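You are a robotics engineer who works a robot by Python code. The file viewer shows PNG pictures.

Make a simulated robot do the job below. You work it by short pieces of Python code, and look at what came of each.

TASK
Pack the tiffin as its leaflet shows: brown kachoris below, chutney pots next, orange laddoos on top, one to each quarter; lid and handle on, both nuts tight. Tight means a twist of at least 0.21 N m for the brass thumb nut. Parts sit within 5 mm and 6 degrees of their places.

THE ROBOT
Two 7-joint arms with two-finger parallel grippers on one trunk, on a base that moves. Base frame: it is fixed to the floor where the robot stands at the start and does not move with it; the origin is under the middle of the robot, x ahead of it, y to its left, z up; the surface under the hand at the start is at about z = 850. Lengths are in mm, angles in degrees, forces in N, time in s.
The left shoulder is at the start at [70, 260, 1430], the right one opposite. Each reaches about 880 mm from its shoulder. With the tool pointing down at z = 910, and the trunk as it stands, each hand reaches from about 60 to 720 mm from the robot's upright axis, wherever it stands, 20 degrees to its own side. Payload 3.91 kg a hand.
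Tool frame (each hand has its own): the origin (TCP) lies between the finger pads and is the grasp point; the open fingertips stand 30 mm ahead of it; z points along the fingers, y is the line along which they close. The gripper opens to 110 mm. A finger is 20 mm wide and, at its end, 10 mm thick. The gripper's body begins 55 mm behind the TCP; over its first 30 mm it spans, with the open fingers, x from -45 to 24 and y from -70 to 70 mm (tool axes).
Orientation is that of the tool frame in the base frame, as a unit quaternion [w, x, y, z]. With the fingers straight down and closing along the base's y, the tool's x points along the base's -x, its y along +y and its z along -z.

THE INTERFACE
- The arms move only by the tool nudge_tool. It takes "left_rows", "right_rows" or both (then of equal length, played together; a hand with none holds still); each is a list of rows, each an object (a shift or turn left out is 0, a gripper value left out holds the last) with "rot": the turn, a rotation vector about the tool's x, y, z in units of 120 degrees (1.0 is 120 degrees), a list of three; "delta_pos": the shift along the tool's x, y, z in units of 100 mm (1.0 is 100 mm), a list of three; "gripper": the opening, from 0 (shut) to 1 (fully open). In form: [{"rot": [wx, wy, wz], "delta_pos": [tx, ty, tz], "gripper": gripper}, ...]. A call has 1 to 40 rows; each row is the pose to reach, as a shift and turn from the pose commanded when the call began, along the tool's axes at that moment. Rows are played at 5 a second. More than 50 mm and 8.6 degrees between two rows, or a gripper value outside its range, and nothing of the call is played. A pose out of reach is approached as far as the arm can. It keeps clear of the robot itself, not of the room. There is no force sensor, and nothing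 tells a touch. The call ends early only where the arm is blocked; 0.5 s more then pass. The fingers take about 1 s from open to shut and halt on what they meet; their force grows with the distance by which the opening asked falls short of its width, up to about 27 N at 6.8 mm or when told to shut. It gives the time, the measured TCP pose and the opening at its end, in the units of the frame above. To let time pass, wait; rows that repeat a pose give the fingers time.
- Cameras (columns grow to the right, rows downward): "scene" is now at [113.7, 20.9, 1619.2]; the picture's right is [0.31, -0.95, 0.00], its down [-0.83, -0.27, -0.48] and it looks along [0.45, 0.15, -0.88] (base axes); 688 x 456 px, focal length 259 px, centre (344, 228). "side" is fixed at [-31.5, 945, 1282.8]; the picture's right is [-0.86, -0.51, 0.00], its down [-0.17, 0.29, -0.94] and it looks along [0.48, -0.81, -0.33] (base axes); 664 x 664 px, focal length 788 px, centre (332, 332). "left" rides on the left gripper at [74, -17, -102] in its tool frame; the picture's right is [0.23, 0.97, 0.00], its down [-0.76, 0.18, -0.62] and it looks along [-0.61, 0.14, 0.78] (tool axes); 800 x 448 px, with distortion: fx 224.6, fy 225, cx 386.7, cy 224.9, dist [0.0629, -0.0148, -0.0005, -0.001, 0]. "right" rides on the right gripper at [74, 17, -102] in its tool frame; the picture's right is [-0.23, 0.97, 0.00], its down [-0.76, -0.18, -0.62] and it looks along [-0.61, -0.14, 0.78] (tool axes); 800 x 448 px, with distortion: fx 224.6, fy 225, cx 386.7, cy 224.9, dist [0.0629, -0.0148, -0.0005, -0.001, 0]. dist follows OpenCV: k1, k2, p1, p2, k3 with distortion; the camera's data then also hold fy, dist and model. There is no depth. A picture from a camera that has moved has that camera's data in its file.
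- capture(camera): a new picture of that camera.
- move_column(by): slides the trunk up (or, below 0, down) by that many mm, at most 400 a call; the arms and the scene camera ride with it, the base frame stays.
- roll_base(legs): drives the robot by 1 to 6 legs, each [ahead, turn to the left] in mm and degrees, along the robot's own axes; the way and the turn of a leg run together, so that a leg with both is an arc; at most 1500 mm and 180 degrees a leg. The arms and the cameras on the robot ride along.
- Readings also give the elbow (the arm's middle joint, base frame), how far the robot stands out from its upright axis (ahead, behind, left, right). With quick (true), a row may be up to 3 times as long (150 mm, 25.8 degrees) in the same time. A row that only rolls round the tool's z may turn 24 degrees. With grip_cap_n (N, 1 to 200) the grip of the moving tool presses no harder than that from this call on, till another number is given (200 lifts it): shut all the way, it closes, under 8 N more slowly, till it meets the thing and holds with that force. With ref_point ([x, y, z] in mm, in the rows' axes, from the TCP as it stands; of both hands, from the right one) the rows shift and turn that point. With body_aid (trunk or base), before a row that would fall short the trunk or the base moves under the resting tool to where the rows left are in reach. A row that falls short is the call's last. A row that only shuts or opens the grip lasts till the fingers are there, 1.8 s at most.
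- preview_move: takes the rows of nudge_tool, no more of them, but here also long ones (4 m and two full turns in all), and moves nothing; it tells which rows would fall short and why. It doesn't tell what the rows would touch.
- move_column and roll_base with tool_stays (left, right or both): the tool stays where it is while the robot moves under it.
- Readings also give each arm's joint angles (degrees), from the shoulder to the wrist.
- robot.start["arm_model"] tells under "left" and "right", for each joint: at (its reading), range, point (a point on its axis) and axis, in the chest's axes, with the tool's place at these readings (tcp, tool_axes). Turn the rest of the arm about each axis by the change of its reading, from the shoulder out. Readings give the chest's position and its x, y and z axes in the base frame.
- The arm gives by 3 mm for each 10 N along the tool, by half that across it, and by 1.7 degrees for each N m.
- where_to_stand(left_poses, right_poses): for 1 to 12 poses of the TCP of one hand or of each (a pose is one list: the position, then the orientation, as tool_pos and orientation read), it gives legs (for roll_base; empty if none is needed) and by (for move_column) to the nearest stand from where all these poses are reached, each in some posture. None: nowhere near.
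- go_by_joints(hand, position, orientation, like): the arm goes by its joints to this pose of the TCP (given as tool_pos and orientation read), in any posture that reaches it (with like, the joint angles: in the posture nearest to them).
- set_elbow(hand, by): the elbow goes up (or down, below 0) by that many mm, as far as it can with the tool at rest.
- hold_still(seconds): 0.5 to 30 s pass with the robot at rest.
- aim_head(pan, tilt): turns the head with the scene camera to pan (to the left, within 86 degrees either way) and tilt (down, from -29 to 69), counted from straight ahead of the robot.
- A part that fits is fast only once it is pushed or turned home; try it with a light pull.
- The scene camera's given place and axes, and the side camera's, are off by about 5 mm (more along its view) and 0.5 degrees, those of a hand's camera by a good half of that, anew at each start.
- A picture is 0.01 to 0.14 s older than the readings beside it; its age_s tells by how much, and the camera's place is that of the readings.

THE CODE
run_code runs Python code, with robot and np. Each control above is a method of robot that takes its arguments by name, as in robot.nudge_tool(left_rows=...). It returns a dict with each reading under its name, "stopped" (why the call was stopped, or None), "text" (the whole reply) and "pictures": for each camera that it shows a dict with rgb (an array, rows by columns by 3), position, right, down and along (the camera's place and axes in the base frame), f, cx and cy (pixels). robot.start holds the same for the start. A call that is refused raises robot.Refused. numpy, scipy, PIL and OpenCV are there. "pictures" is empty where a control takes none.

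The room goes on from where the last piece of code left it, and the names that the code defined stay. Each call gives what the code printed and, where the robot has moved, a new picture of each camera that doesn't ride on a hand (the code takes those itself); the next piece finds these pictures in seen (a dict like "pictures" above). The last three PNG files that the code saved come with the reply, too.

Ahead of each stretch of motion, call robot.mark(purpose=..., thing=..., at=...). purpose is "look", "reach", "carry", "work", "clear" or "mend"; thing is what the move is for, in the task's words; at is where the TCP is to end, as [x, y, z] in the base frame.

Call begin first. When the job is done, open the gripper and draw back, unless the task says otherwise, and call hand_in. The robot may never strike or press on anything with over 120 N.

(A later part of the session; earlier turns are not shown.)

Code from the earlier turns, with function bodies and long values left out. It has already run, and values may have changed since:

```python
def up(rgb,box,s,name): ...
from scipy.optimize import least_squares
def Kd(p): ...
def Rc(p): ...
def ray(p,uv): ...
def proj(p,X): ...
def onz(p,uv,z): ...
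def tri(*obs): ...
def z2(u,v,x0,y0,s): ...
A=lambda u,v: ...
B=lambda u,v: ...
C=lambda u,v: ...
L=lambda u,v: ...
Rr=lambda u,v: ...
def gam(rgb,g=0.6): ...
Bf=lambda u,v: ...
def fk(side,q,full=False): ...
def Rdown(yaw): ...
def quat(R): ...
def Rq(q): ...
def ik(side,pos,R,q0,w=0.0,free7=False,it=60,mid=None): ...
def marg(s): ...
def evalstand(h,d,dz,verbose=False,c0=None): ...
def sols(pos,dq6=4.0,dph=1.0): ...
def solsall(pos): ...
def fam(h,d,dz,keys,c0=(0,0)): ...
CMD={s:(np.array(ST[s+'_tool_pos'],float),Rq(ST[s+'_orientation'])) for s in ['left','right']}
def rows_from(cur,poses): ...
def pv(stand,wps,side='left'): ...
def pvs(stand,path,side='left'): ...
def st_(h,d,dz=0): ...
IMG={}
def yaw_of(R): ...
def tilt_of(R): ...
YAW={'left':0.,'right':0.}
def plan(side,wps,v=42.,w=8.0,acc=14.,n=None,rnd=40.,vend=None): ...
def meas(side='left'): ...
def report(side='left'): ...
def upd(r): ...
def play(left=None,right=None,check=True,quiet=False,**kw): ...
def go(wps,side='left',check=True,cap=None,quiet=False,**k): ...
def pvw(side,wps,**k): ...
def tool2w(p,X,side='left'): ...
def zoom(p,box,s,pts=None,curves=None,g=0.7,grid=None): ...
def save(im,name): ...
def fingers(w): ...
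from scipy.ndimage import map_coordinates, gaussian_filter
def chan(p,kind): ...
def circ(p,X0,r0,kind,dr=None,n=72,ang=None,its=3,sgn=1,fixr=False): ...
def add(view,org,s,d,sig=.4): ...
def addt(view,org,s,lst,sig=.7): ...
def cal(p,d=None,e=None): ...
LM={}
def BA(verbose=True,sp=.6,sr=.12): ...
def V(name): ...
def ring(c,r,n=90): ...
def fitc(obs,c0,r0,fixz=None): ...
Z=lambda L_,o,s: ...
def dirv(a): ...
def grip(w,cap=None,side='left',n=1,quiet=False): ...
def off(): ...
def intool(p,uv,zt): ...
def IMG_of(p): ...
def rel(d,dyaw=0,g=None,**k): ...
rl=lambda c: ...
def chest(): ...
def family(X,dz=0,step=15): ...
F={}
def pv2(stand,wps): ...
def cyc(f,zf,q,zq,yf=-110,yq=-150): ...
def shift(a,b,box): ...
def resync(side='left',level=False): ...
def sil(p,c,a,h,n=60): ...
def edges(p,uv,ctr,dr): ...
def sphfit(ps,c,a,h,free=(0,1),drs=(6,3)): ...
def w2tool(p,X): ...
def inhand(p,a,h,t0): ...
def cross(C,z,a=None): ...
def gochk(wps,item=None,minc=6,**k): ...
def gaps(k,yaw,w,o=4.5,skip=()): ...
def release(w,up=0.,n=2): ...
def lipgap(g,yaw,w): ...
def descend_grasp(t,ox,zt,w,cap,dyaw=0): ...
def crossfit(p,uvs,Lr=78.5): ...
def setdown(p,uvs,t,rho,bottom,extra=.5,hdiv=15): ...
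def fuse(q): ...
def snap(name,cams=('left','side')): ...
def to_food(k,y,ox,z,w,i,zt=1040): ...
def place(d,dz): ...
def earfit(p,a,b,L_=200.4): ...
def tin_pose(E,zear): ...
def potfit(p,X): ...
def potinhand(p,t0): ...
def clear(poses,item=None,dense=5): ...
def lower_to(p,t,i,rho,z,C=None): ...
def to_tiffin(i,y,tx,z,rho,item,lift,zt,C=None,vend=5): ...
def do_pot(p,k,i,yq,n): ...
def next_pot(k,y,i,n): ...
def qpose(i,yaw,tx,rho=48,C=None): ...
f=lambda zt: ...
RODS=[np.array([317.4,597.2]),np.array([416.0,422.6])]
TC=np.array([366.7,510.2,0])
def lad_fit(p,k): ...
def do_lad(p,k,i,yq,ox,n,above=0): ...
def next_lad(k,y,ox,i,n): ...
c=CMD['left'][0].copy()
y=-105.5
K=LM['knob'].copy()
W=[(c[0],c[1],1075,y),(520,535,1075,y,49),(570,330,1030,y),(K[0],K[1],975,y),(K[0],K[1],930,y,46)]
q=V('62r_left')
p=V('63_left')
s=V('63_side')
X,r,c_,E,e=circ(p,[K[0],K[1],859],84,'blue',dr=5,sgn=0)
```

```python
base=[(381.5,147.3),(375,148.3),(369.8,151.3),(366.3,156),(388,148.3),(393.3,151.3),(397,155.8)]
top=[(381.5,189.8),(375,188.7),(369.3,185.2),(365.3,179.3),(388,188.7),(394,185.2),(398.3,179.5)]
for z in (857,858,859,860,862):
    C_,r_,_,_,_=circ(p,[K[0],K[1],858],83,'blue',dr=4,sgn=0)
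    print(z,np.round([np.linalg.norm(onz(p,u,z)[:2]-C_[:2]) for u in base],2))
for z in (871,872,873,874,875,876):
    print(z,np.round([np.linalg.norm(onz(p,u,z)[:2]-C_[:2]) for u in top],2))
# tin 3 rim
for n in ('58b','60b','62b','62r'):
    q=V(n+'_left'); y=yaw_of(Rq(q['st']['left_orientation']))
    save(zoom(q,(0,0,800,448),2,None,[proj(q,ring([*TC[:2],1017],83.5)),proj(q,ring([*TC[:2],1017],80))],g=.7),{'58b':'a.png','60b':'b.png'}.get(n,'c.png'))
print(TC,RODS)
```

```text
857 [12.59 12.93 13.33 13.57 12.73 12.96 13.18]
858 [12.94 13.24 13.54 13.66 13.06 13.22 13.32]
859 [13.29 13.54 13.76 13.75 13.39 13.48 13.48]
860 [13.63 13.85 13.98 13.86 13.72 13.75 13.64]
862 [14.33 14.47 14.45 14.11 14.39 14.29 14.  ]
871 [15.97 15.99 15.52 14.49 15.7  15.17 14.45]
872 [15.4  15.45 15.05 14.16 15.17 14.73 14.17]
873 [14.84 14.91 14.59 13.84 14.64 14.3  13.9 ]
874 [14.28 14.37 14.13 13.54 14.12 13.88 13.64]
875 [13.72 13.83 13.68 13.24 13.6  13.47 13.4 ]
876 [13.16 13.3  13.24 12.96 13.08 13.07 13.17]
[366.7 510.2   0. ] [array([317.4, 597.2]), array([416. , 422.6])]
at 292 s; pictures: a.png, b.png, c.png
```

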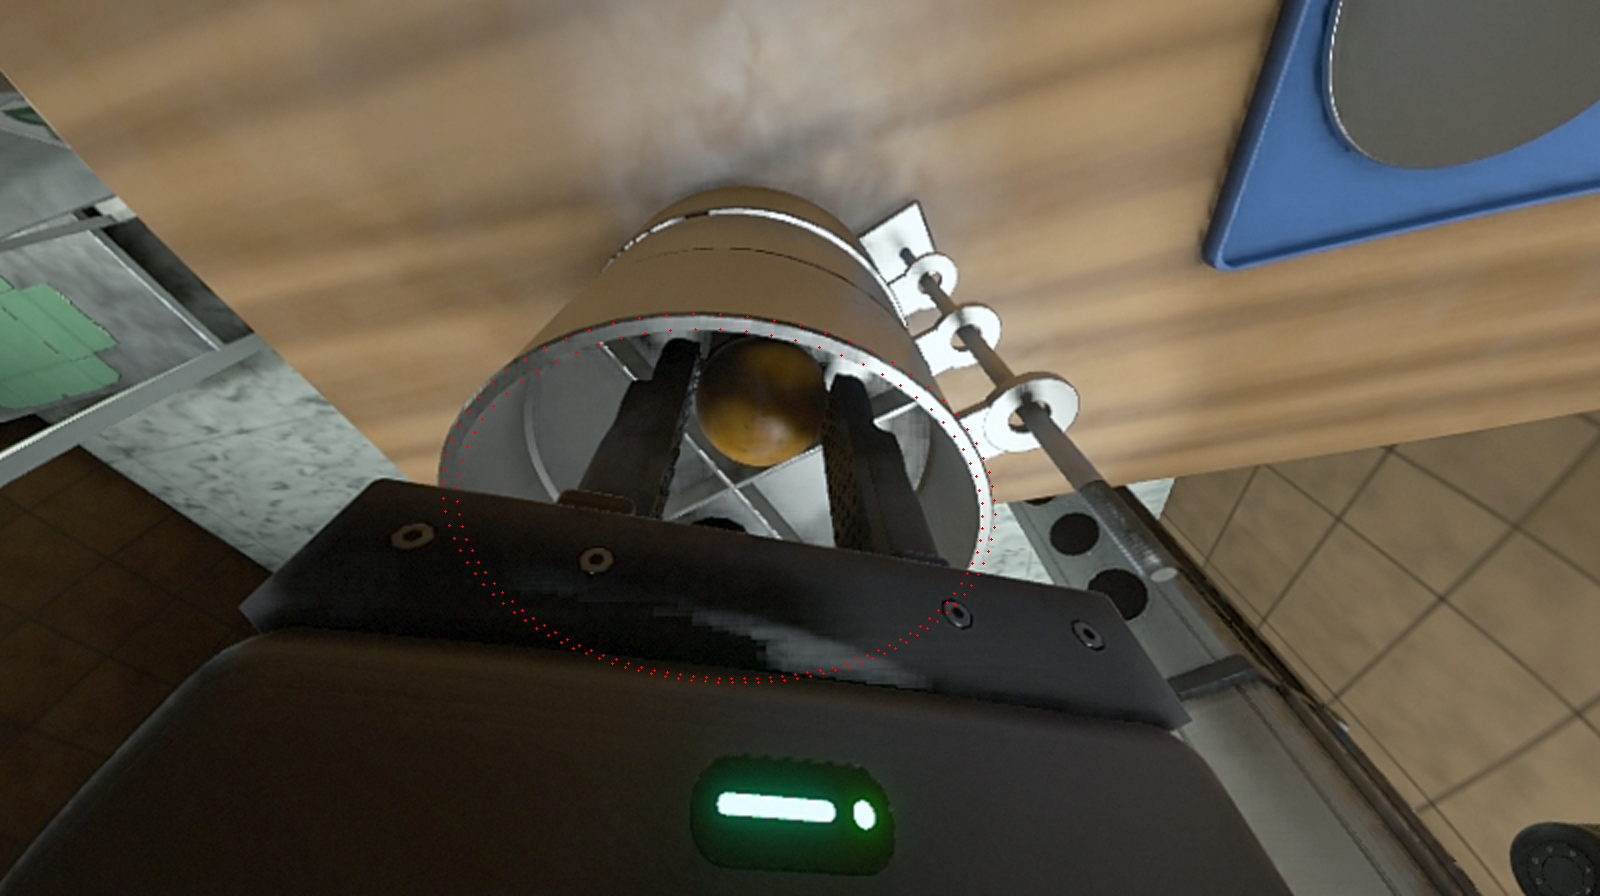

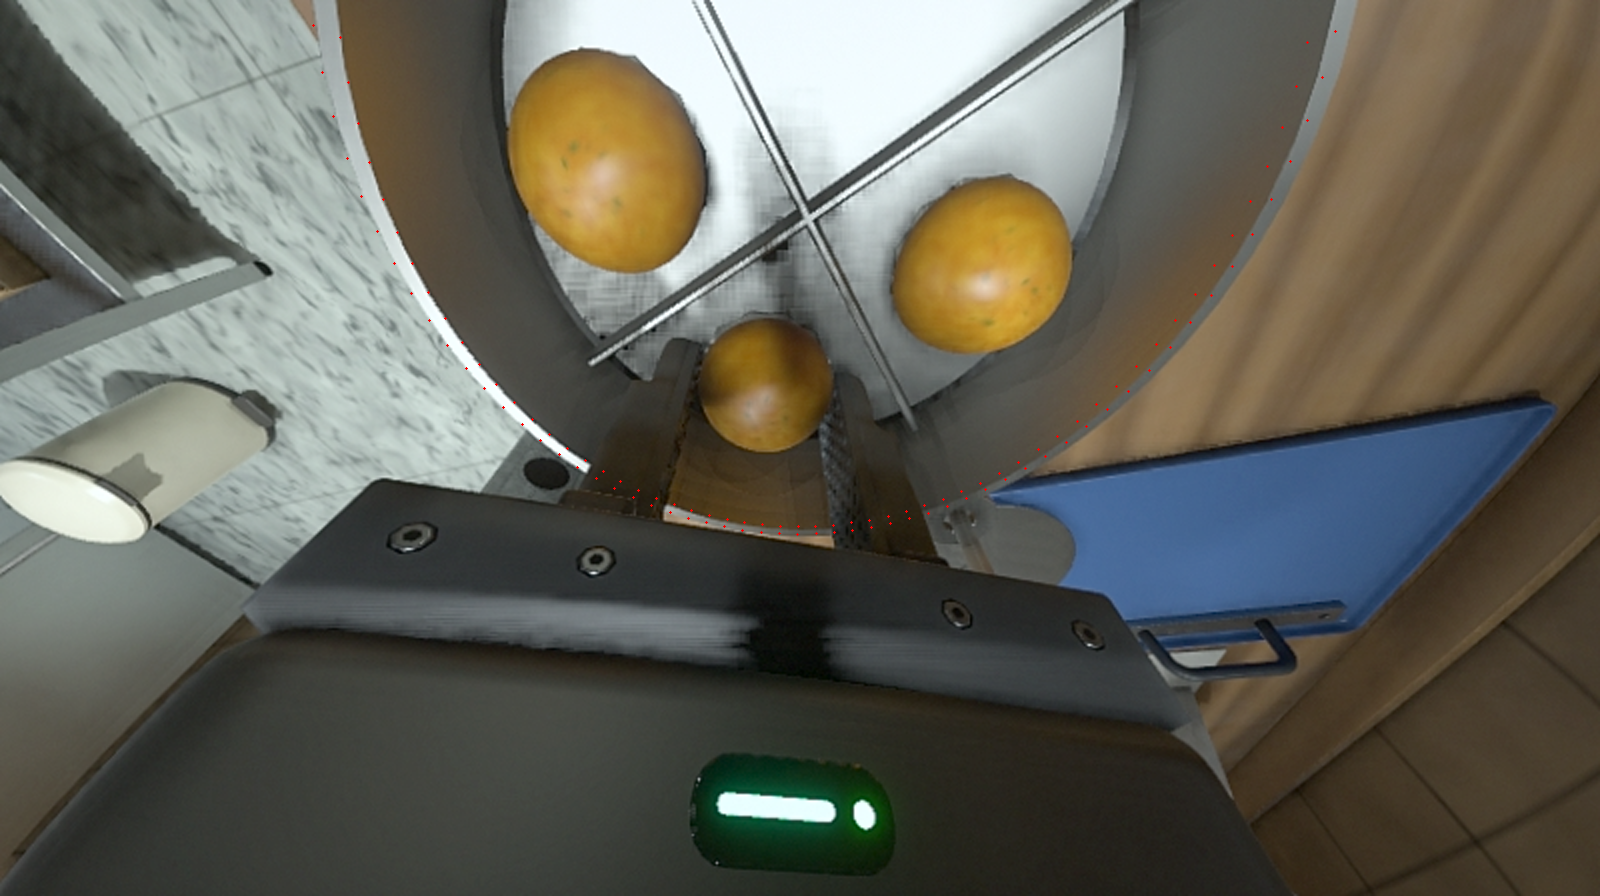

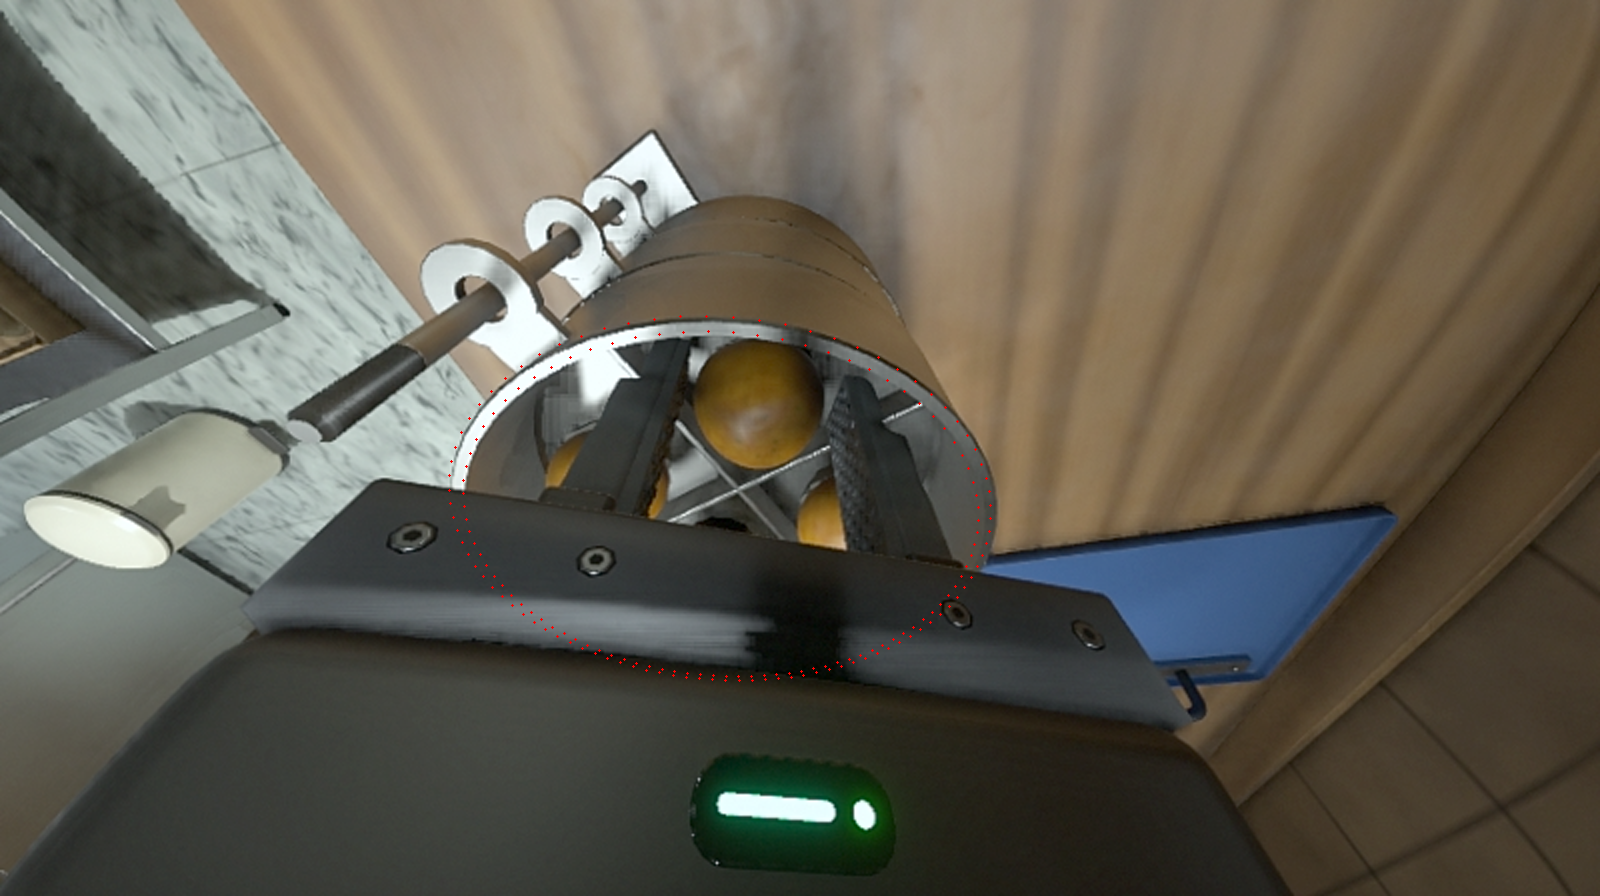

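```python
def rimpts(q,C,z,r0,dr,angs):
    ch=gaussian_filter(q['rgb'].astype(float),(.6,.6,0)); out=[]
    for a in angs:
        rs=np.linspace(r0-dr,r0+dr,61); P=np.array([C[0],C[1],z])+rs[:,None]*dirv(a); uv=proj(q,P)
        if uv[:,0].min()<2 or uv[:,0].max()>797 or uv[:,1].min()<2: continue
        v=np.array([map_coordinates(ch[...,k],[uv[:,1],uv[:,0]],order=3) for k in range(3)]); g=np.linalg.norm(np.gradient(v,axis=1),axis=0); k=g.argmax()
        if 0<k<60: out.append(P[k])
    return np.array(out)
for n,angs in (('60b',list(range(150,215,3))+list(range(-55,15,3))),('62r',range(5,140,3)),('58b',range(-80,50,3))):
    q=V(n+'_left')
    for r0 in (84.3,80.7):
        C0=np.array([367.5,510.4]); E=rimpts(q,C0,1017,r0,1.8,angs)
        f=least_squares(lambda c:np.linalg.norm(E[:,:2]-c[:2],axis=1)-c[2],[*C0,r0],loss='cauchy',f_scale=.2); print(n,r0,len(E),f.x,np.median(np.abs(f.fun)))
Cl,rl,_,_,_=circ(p,[K[0],K[1],858.3],83,'blue',dr=4,sgn=0); print(Cl,rl,w2tool(p,Cl))
```

```text
60b 84.3 42 [368.   509.8   84.51] 0.08757037519583122
60b 80.7 44 [368.07 509.98  81.44] 0.05909133119114074
62r 84.3 29 [368.26 509.25  84.08] 0.07119028149914186
62r 80.7 33 [367.11 511.21  81.17] 0.3318145363415681
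58b 84.3 26 [366.84 511.24  83.9 ] 0.052611496428227156
58b 80.7 36 [371.9  509.82  77.74] 0.385622894475496
[527.52 189.59 858.3 ] 83.02247794888169 [ 0.87 -0.4  71.54]
at 292 s; pictures: none, as the robot has not moved
```

```python
TC3=np.array([367.8,510.1,0.])
t=w2tool(p,[Cl[0],Cl[1],860])
robot.mark(purpose='reach',thing='lid',at=[Cl[0],Cl[1],892.5])
descend_grasp(t,0,32.5,44,200)
snap('64'); q=V('64_left')
X,r,c_,E,e=circ(q,[Cl[0],Cl[1],858.3],83,'blue',dr=4,sgn=0); print(X,r,e,w2tool(q,X))
save(zoom(q,(150,0,650,320),3,E,g=.7,grid=20),'b.png'); save(zoom(V('64_side'),(200,300,350,460),6,g=.6),'c.png')
```

```text
left t 293.5 pos [528.8 189.7 893.4] yaw -105.37 tilt [0.02 0.16] w 46.3 | meas-cmd [ 0.27 -0.56  0.74] [0.02 0.16 0.13] | q [63.4, 76.5, -120.6, 115.8, -38.1, -27.0, 48.8] stopped None
left t 294.1 pos [528.8 189.9 893.2] yaw -105.37 tilt [0.02 0.16] w 27.2 | meas-cmd [ 0.27 -0.36  0.54] [0.02 0.16 0.13] | q [63.3, 76.5, -120.6, 115.7, -38.0, -27.0, 48.7] stopped None
64 fused [528.2  190.   893.18] -cmd [-0.33 -0.26  0.52]
[528.04 189.57 858.3 ] 82.79248211526522 0.08772165252238295 [-0.44  0.04 34.88]
at 294 s; pictures: scene, side, b.png, c.png
```

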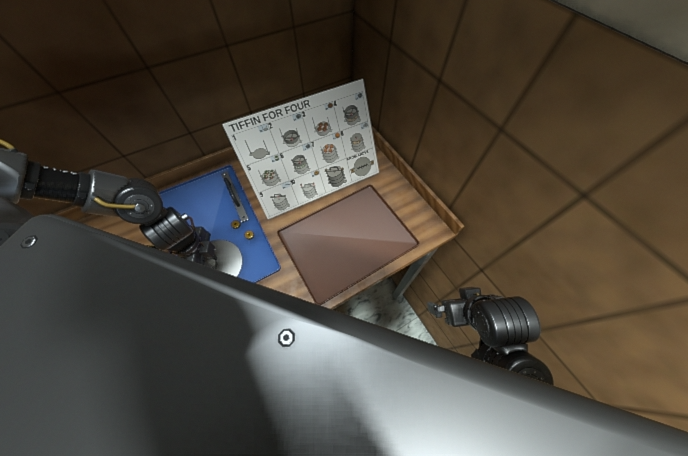

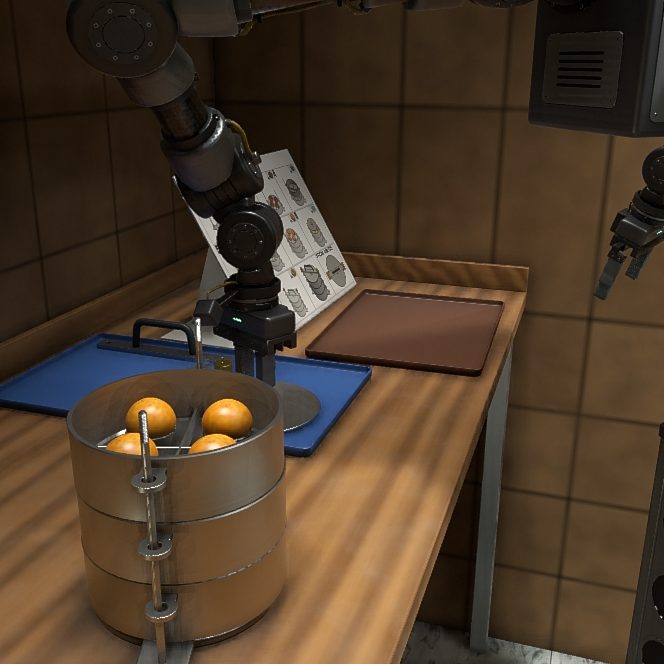

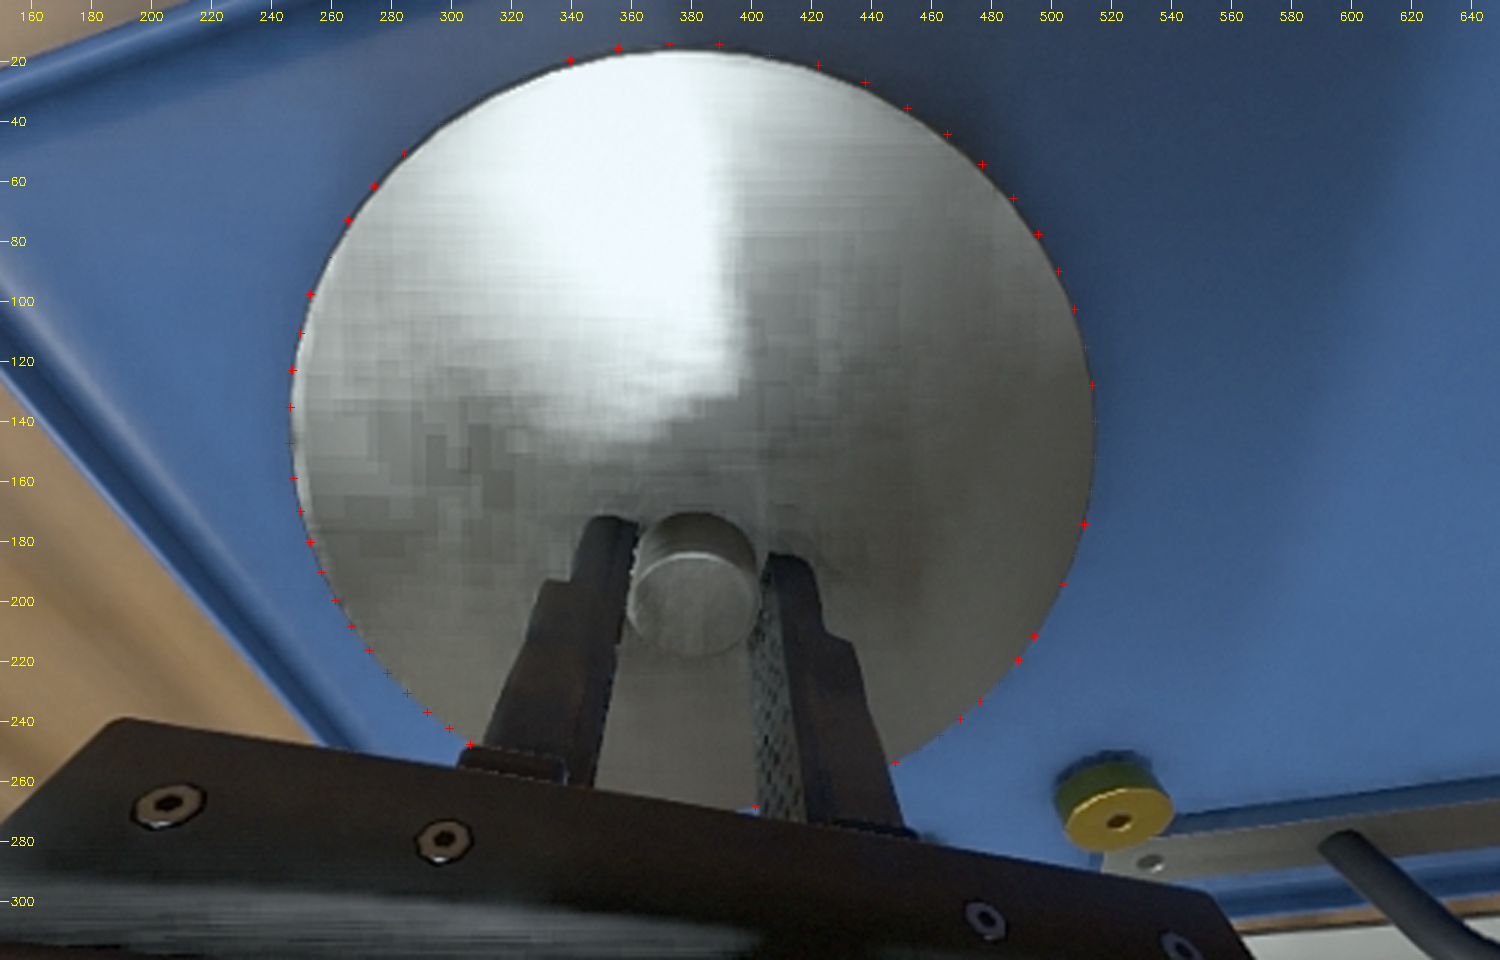

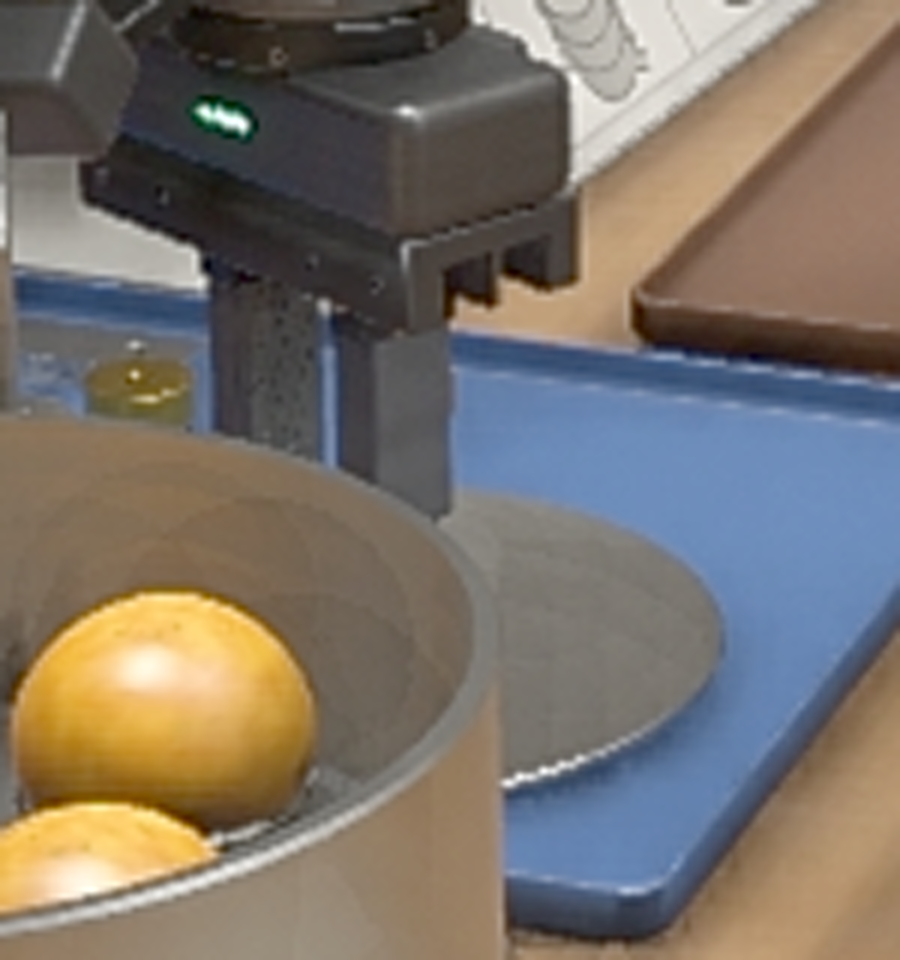

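```python
X,r,c_,E,e=circ(q,[Cl[0],Cl[1],856.7],84,'blue',dr=4,sgn=0); tl=w2tool(q,X); print(r,tl); LIDT=tl.copy(); LIDE=E.copy()
y=-105.5; c=CMD['left'][0].copy(); g=TC3-Rdown(y)@np.r_[tl[:2],0]+[.6,.8,0]
W=[(c[0],c[1],990,y),(585,300,1100,y),(500,500,1124,y),(g[0],g[1],1124,y),(g[0],g[1],1070,y)]
pl=plan('left',W,rnd=[50,90,70,14],v=38,acc=8,vend=4)
P=np.array([CMD['left'][0]]+[a[0] for a in pl]); Pd=np.vstack([np.linspace(P[i],P[i+1],8) for i in range(len(P)-1)])
cl=min(np.min(np.hypot(np.maximum(0,np.linalg.norm(Pd[:,:2]-r_,axis=1)-84-3),np.maximum(0,Pd[:,2]-42-1060))) for r_ in RODS); print('lid-rod clearance',cl,len(pl)); assert cl>10
robot.mark(purpose='carry',thing='lid onto the top tin',at=[g[0],g[1],1055])
play(left=pl)
snap('65'); q=V('65_left'); s=V('65_side')
save(zoom(q,(100,0,700,330),2.5,LIDE,[proj(q,np.array([[*RODS[i],z] for i in (0,1) for z in range(1000,1061,10)]))],g=.7,grid=20),'b.png'); save(zoom(s,(50,320,310,500),5,g=.6,grid=10),'c.png')
```

```text
83.77593772752923 [-1.29  0.21 36.48]
lid-rod clearance 12.203359279128279 24
left t 299.4 pos [ 367.1  510.7 1072.2] yaw -105.28 tilt [ 0.32 -0.04] w 26.9 | meas-cmd [-1.44 -1.49  2.2 ] [ 0.32 -0.04  0.23] | q [62.6, 140.8, -116.5, 114.4, -41.8, 2.7, -9.3] stopped None
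65 fused [ 367.14  510.66 1071.99] -cmd [-1.4  -1.53  1.99]
at 299 s; pictures: scene, side, b.png, c.png
```

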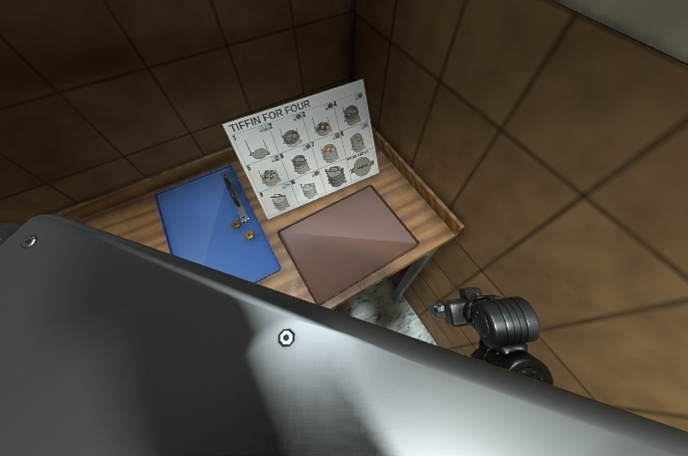

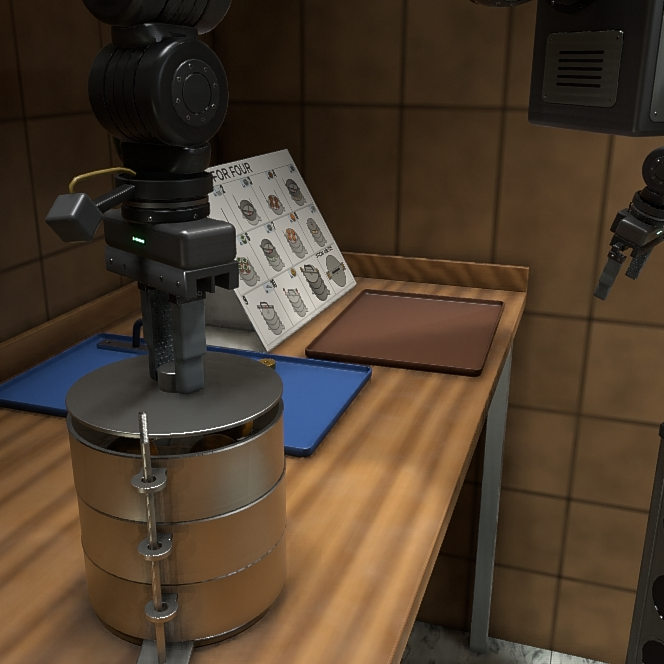

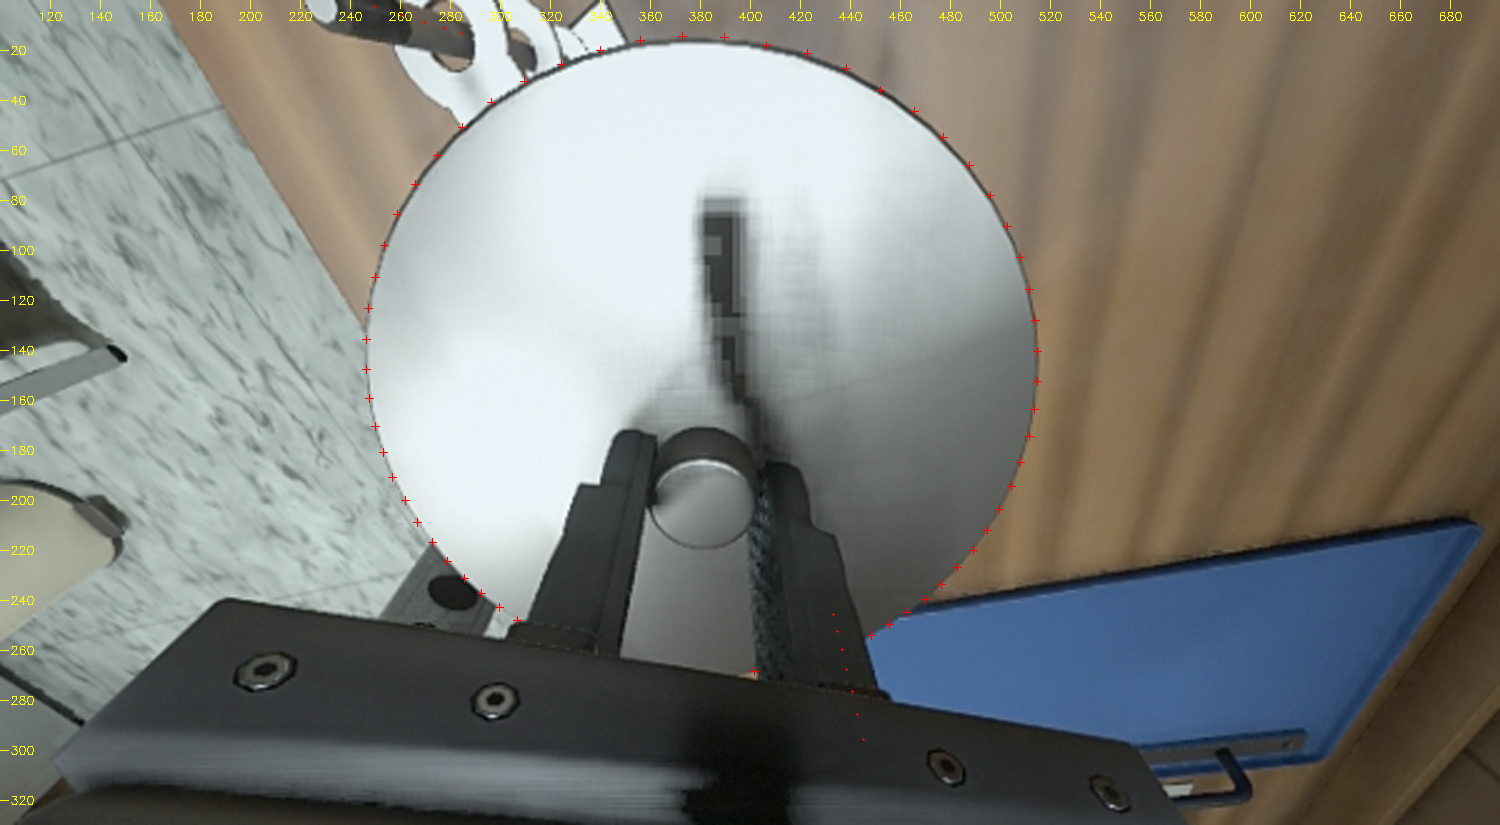

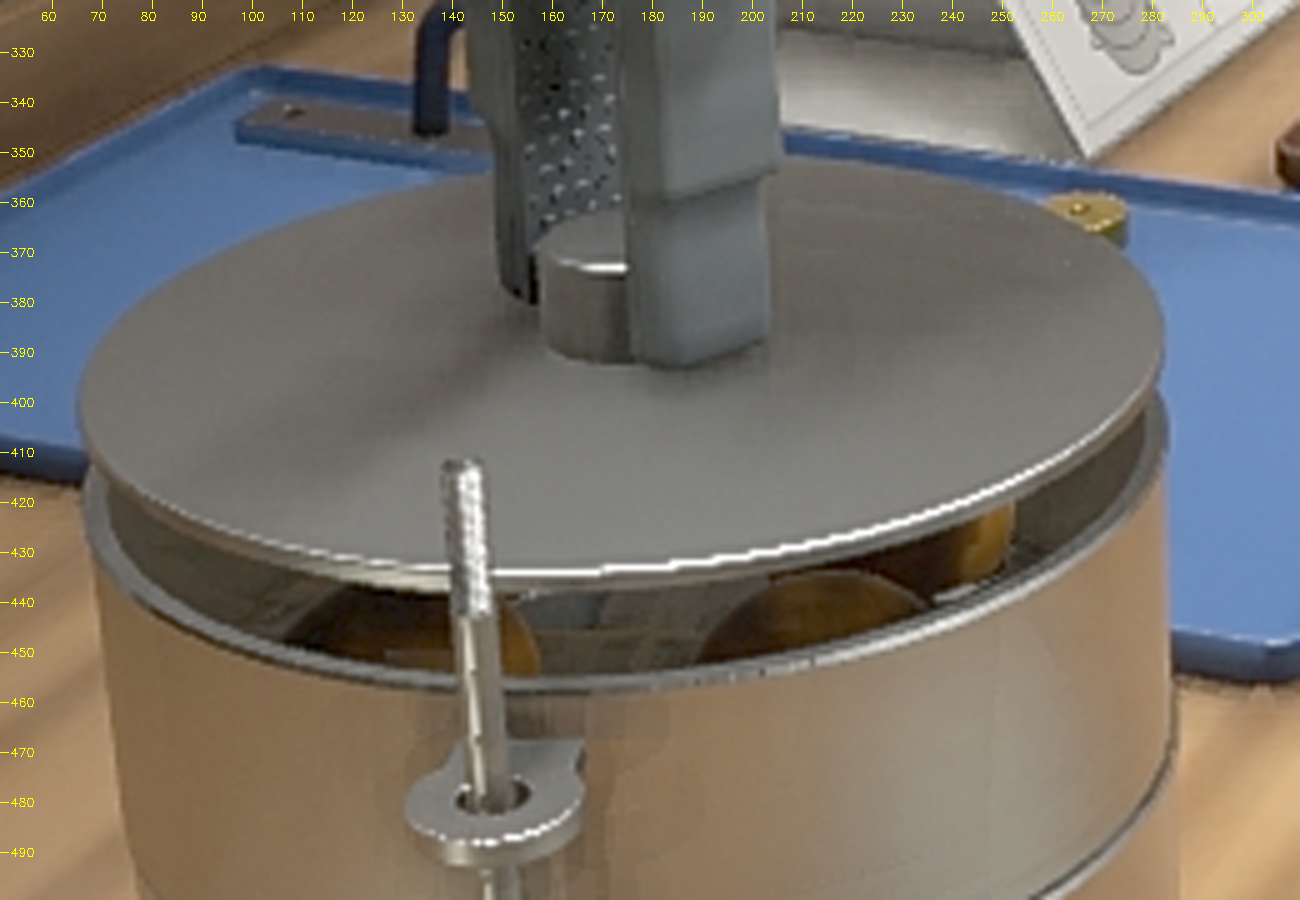

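```python
cur=[proj(q,np.array([[*RODS[0],z] for z in range(860,1061,5)]))]
save(zoom(q,(200,0,380,70),8,None,cur,g=.7,grid=10),'a.png')
s0=V('63_side')
def fit_side(s,C,z,r0,dr,angs,fixr=None):
    E=rimpts(s,C,z,r0,dr,angs)
    f=least_squares(lambda c:np.linalg.norm(E[:,:2]-c[:2],axis=1)-(fixr or c[2]),[C[0],C[1],r0],loss='cauchy',f_scale=.3); return f.x,np.median(np.abs(f.fun)),proj(s,E)
Lw=tool2w(q,LIDT)[0]; print('lid centre',Lw,'tin',TC3)
save(zoom(s,(50,320,310,500),5,None,[proj(s,ring(Lw,84)),proj(s,ring([*TC3[:2],1017],84.2))],g=.6,grid=10),'c.png')
```

```text
lid centre [ 366.99  509.6  1035.51] tin [367.8 510.1   0. ]
at 299 s; pictures: a.png, c.png
```

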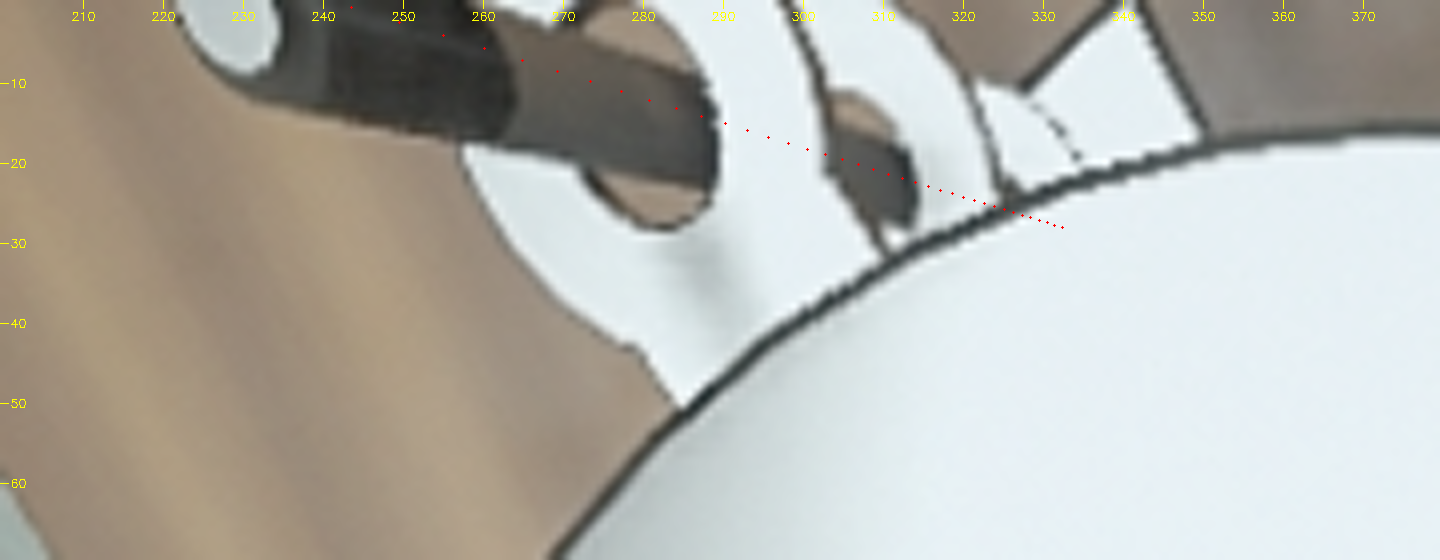

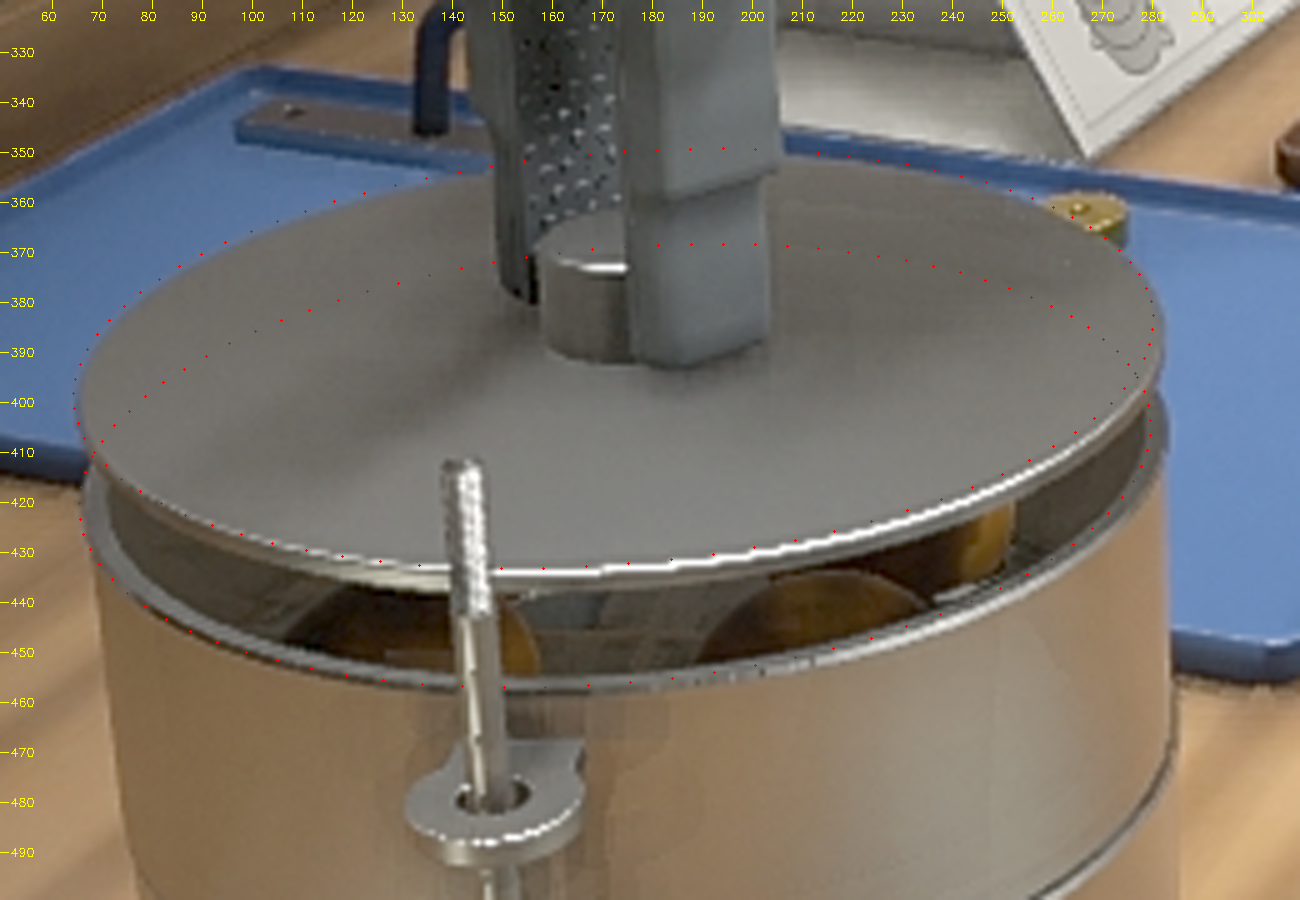

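```python
robot.mark(purpose='work',thing='press the lid home',at=[368,511,1054])
c=CMD['left'][0]+[.6,.3,0]; y=YAW['left']
go([(c[0],c[1],1063,y),(c[0],c[1],1049,y)],v=7,acc=4,vend=2,rnd=3)
snap('66'); q=V('66_left'); s=V('66_side'); print('lid',tool2w(q,LIDT)[0])
save(zoom(q,(100,0,700,330),2.5,LIDE,None,g=.7,grid=20),'b.png'); save(zoom(s,(50,320,310,500),5,g=.6,grid=10),'c.png')
```

```text
left t 300.9 pos [ 369.3  511.4 1056.1] yaw -105.37 tilt [ 0.48 -0.07] w 26.9 | meas-cmd [ 0.16 -1.09  7.1 ] [ 0.48 -0.07  0.13] | q [61.8, 137.8, -120.6, 112.9, -36.7, 2.1, -8.9] stopped None
66 fused [ 369.06  511.29 1055.69] -cmd [-0.08 -1.21  6.69]
lid [ 368.96  510.28 1019.2 ]
at 301 s; pictures: scene, side, b.png, c.png
```

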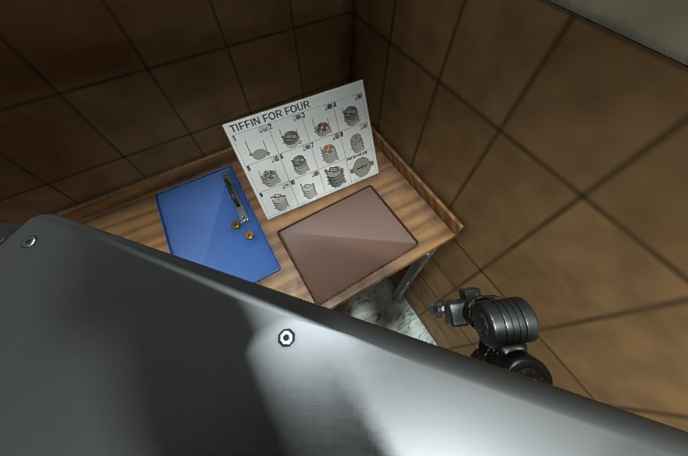

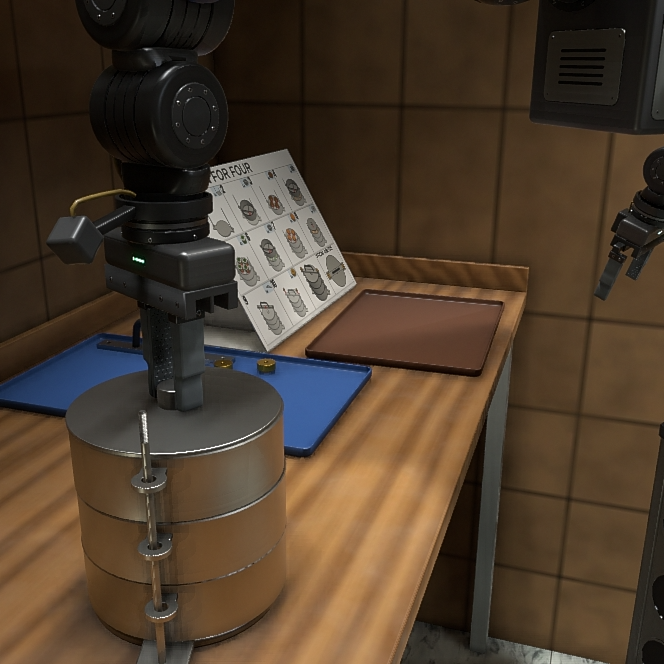

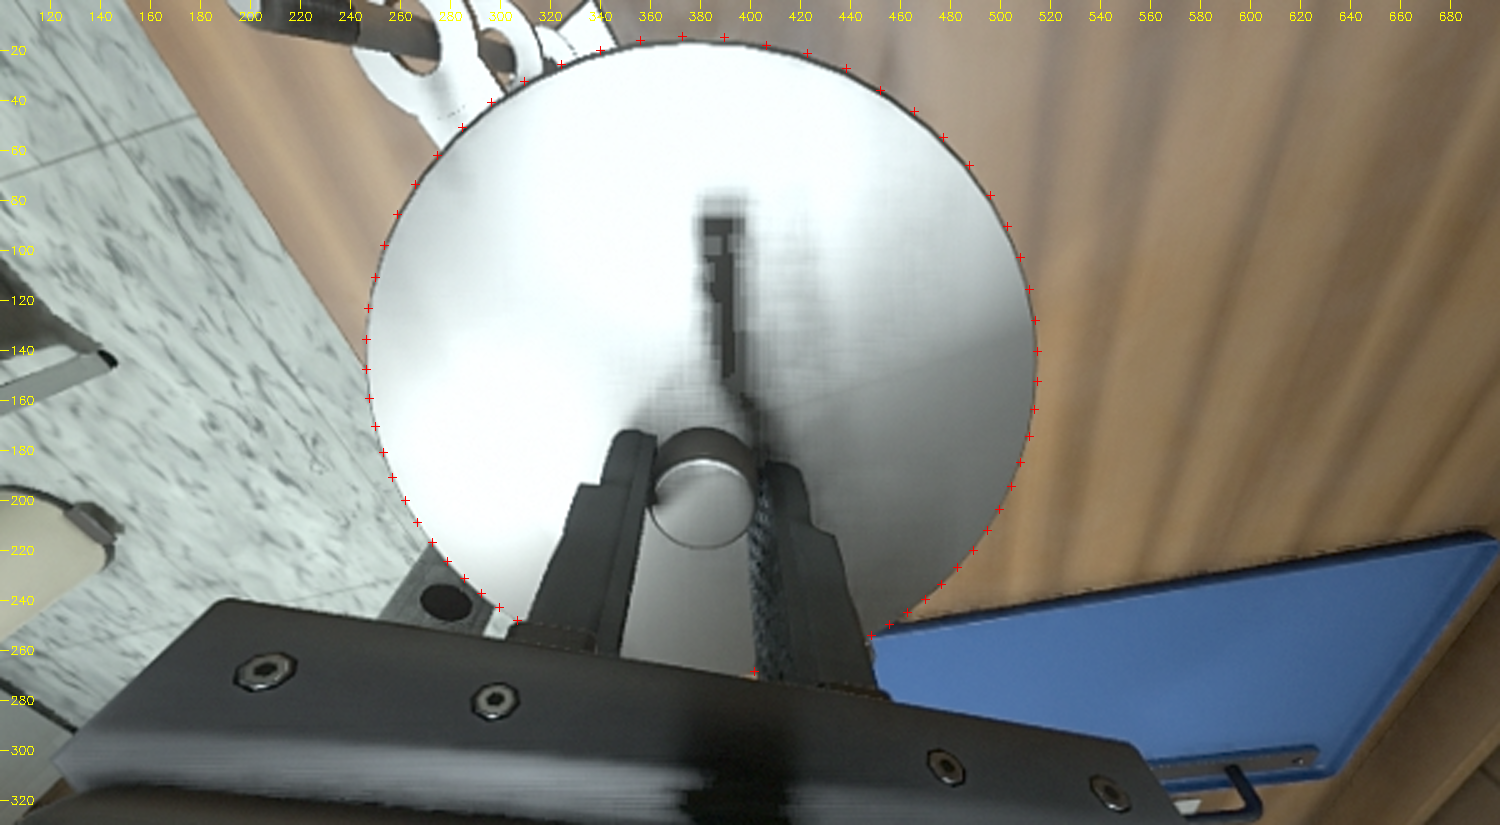

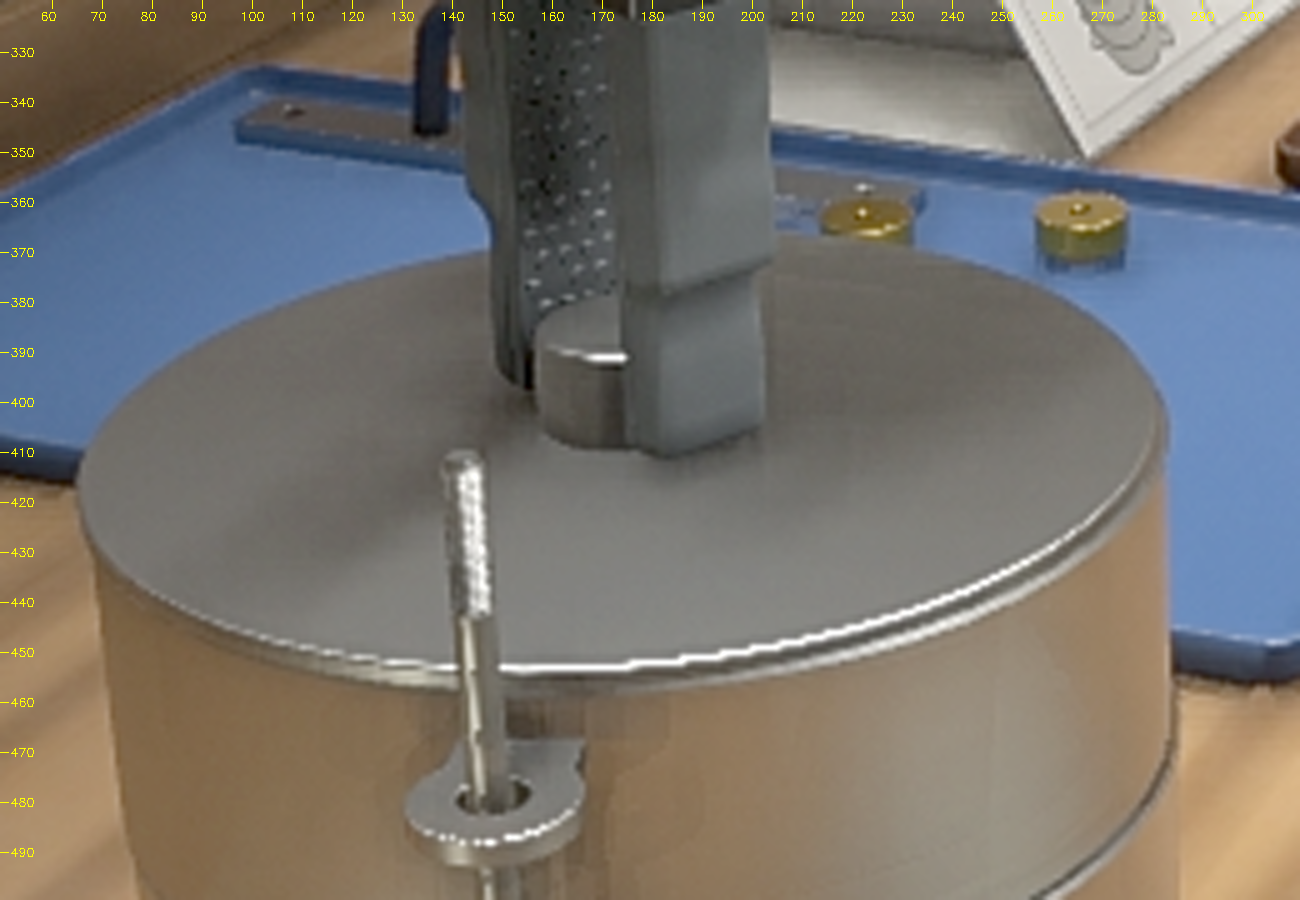

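```python
a=V('63_left'); b=V('61_side')
save(zoom(a,(480,190,800,320),4.5,None,None,g=.7,grid=10),'a.png')
save(zoom(b,(85,305,245,385),9,None,None,g=.6,grid=10),'b.png')
print([k for k in IMG if k.endswith('left')])
save(zoom(V('60b_left'),(550,285,700,355),9,None,None,g=.7,grid=10),'c.png')
```

```text
['0_left', '1_left', '2_left', '3_left', '4_left', '5_left', '6_left', '7_left', '8_left', '9_left', '10_left', '11_left', '12_left', '13_left', '14_left', '15_left', '16_left', '17_left', '18_left', '19_left', '20_left', '21_left', '22_left', '23_left', '24_left', '25_left', '26_left', '27_left', '28_left', '29_left', '30_left', '31_left', '32_left', '33_left', '34_left', '35_left', '36_left', '37_left', '38_left', '39_left', '40_left', '41_left', '42_left', '43a_left', '43b_left', '44r_left', '44_left', '45a_left', '45b_left', '46r_left', '46_left', '47a_left', '47b_left', '48r_left', '49_left', '50_left', '51_left', '52_left', '53_left', '54_left', '55_left', '56a_left', '56b_left', '57q_left', '57r_left', '57_left', '58a_left', '58b_left', '59q_left', '59r_left', '59_left', '60a_left', '60b_left', '61q_left', '61r_left', '61_left', '62a_left', '62b_left', '62r_left', '63_left', '64_left', '65_left', '66_left']
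at 301 s; pictures: a.png, b.png, c.png
```

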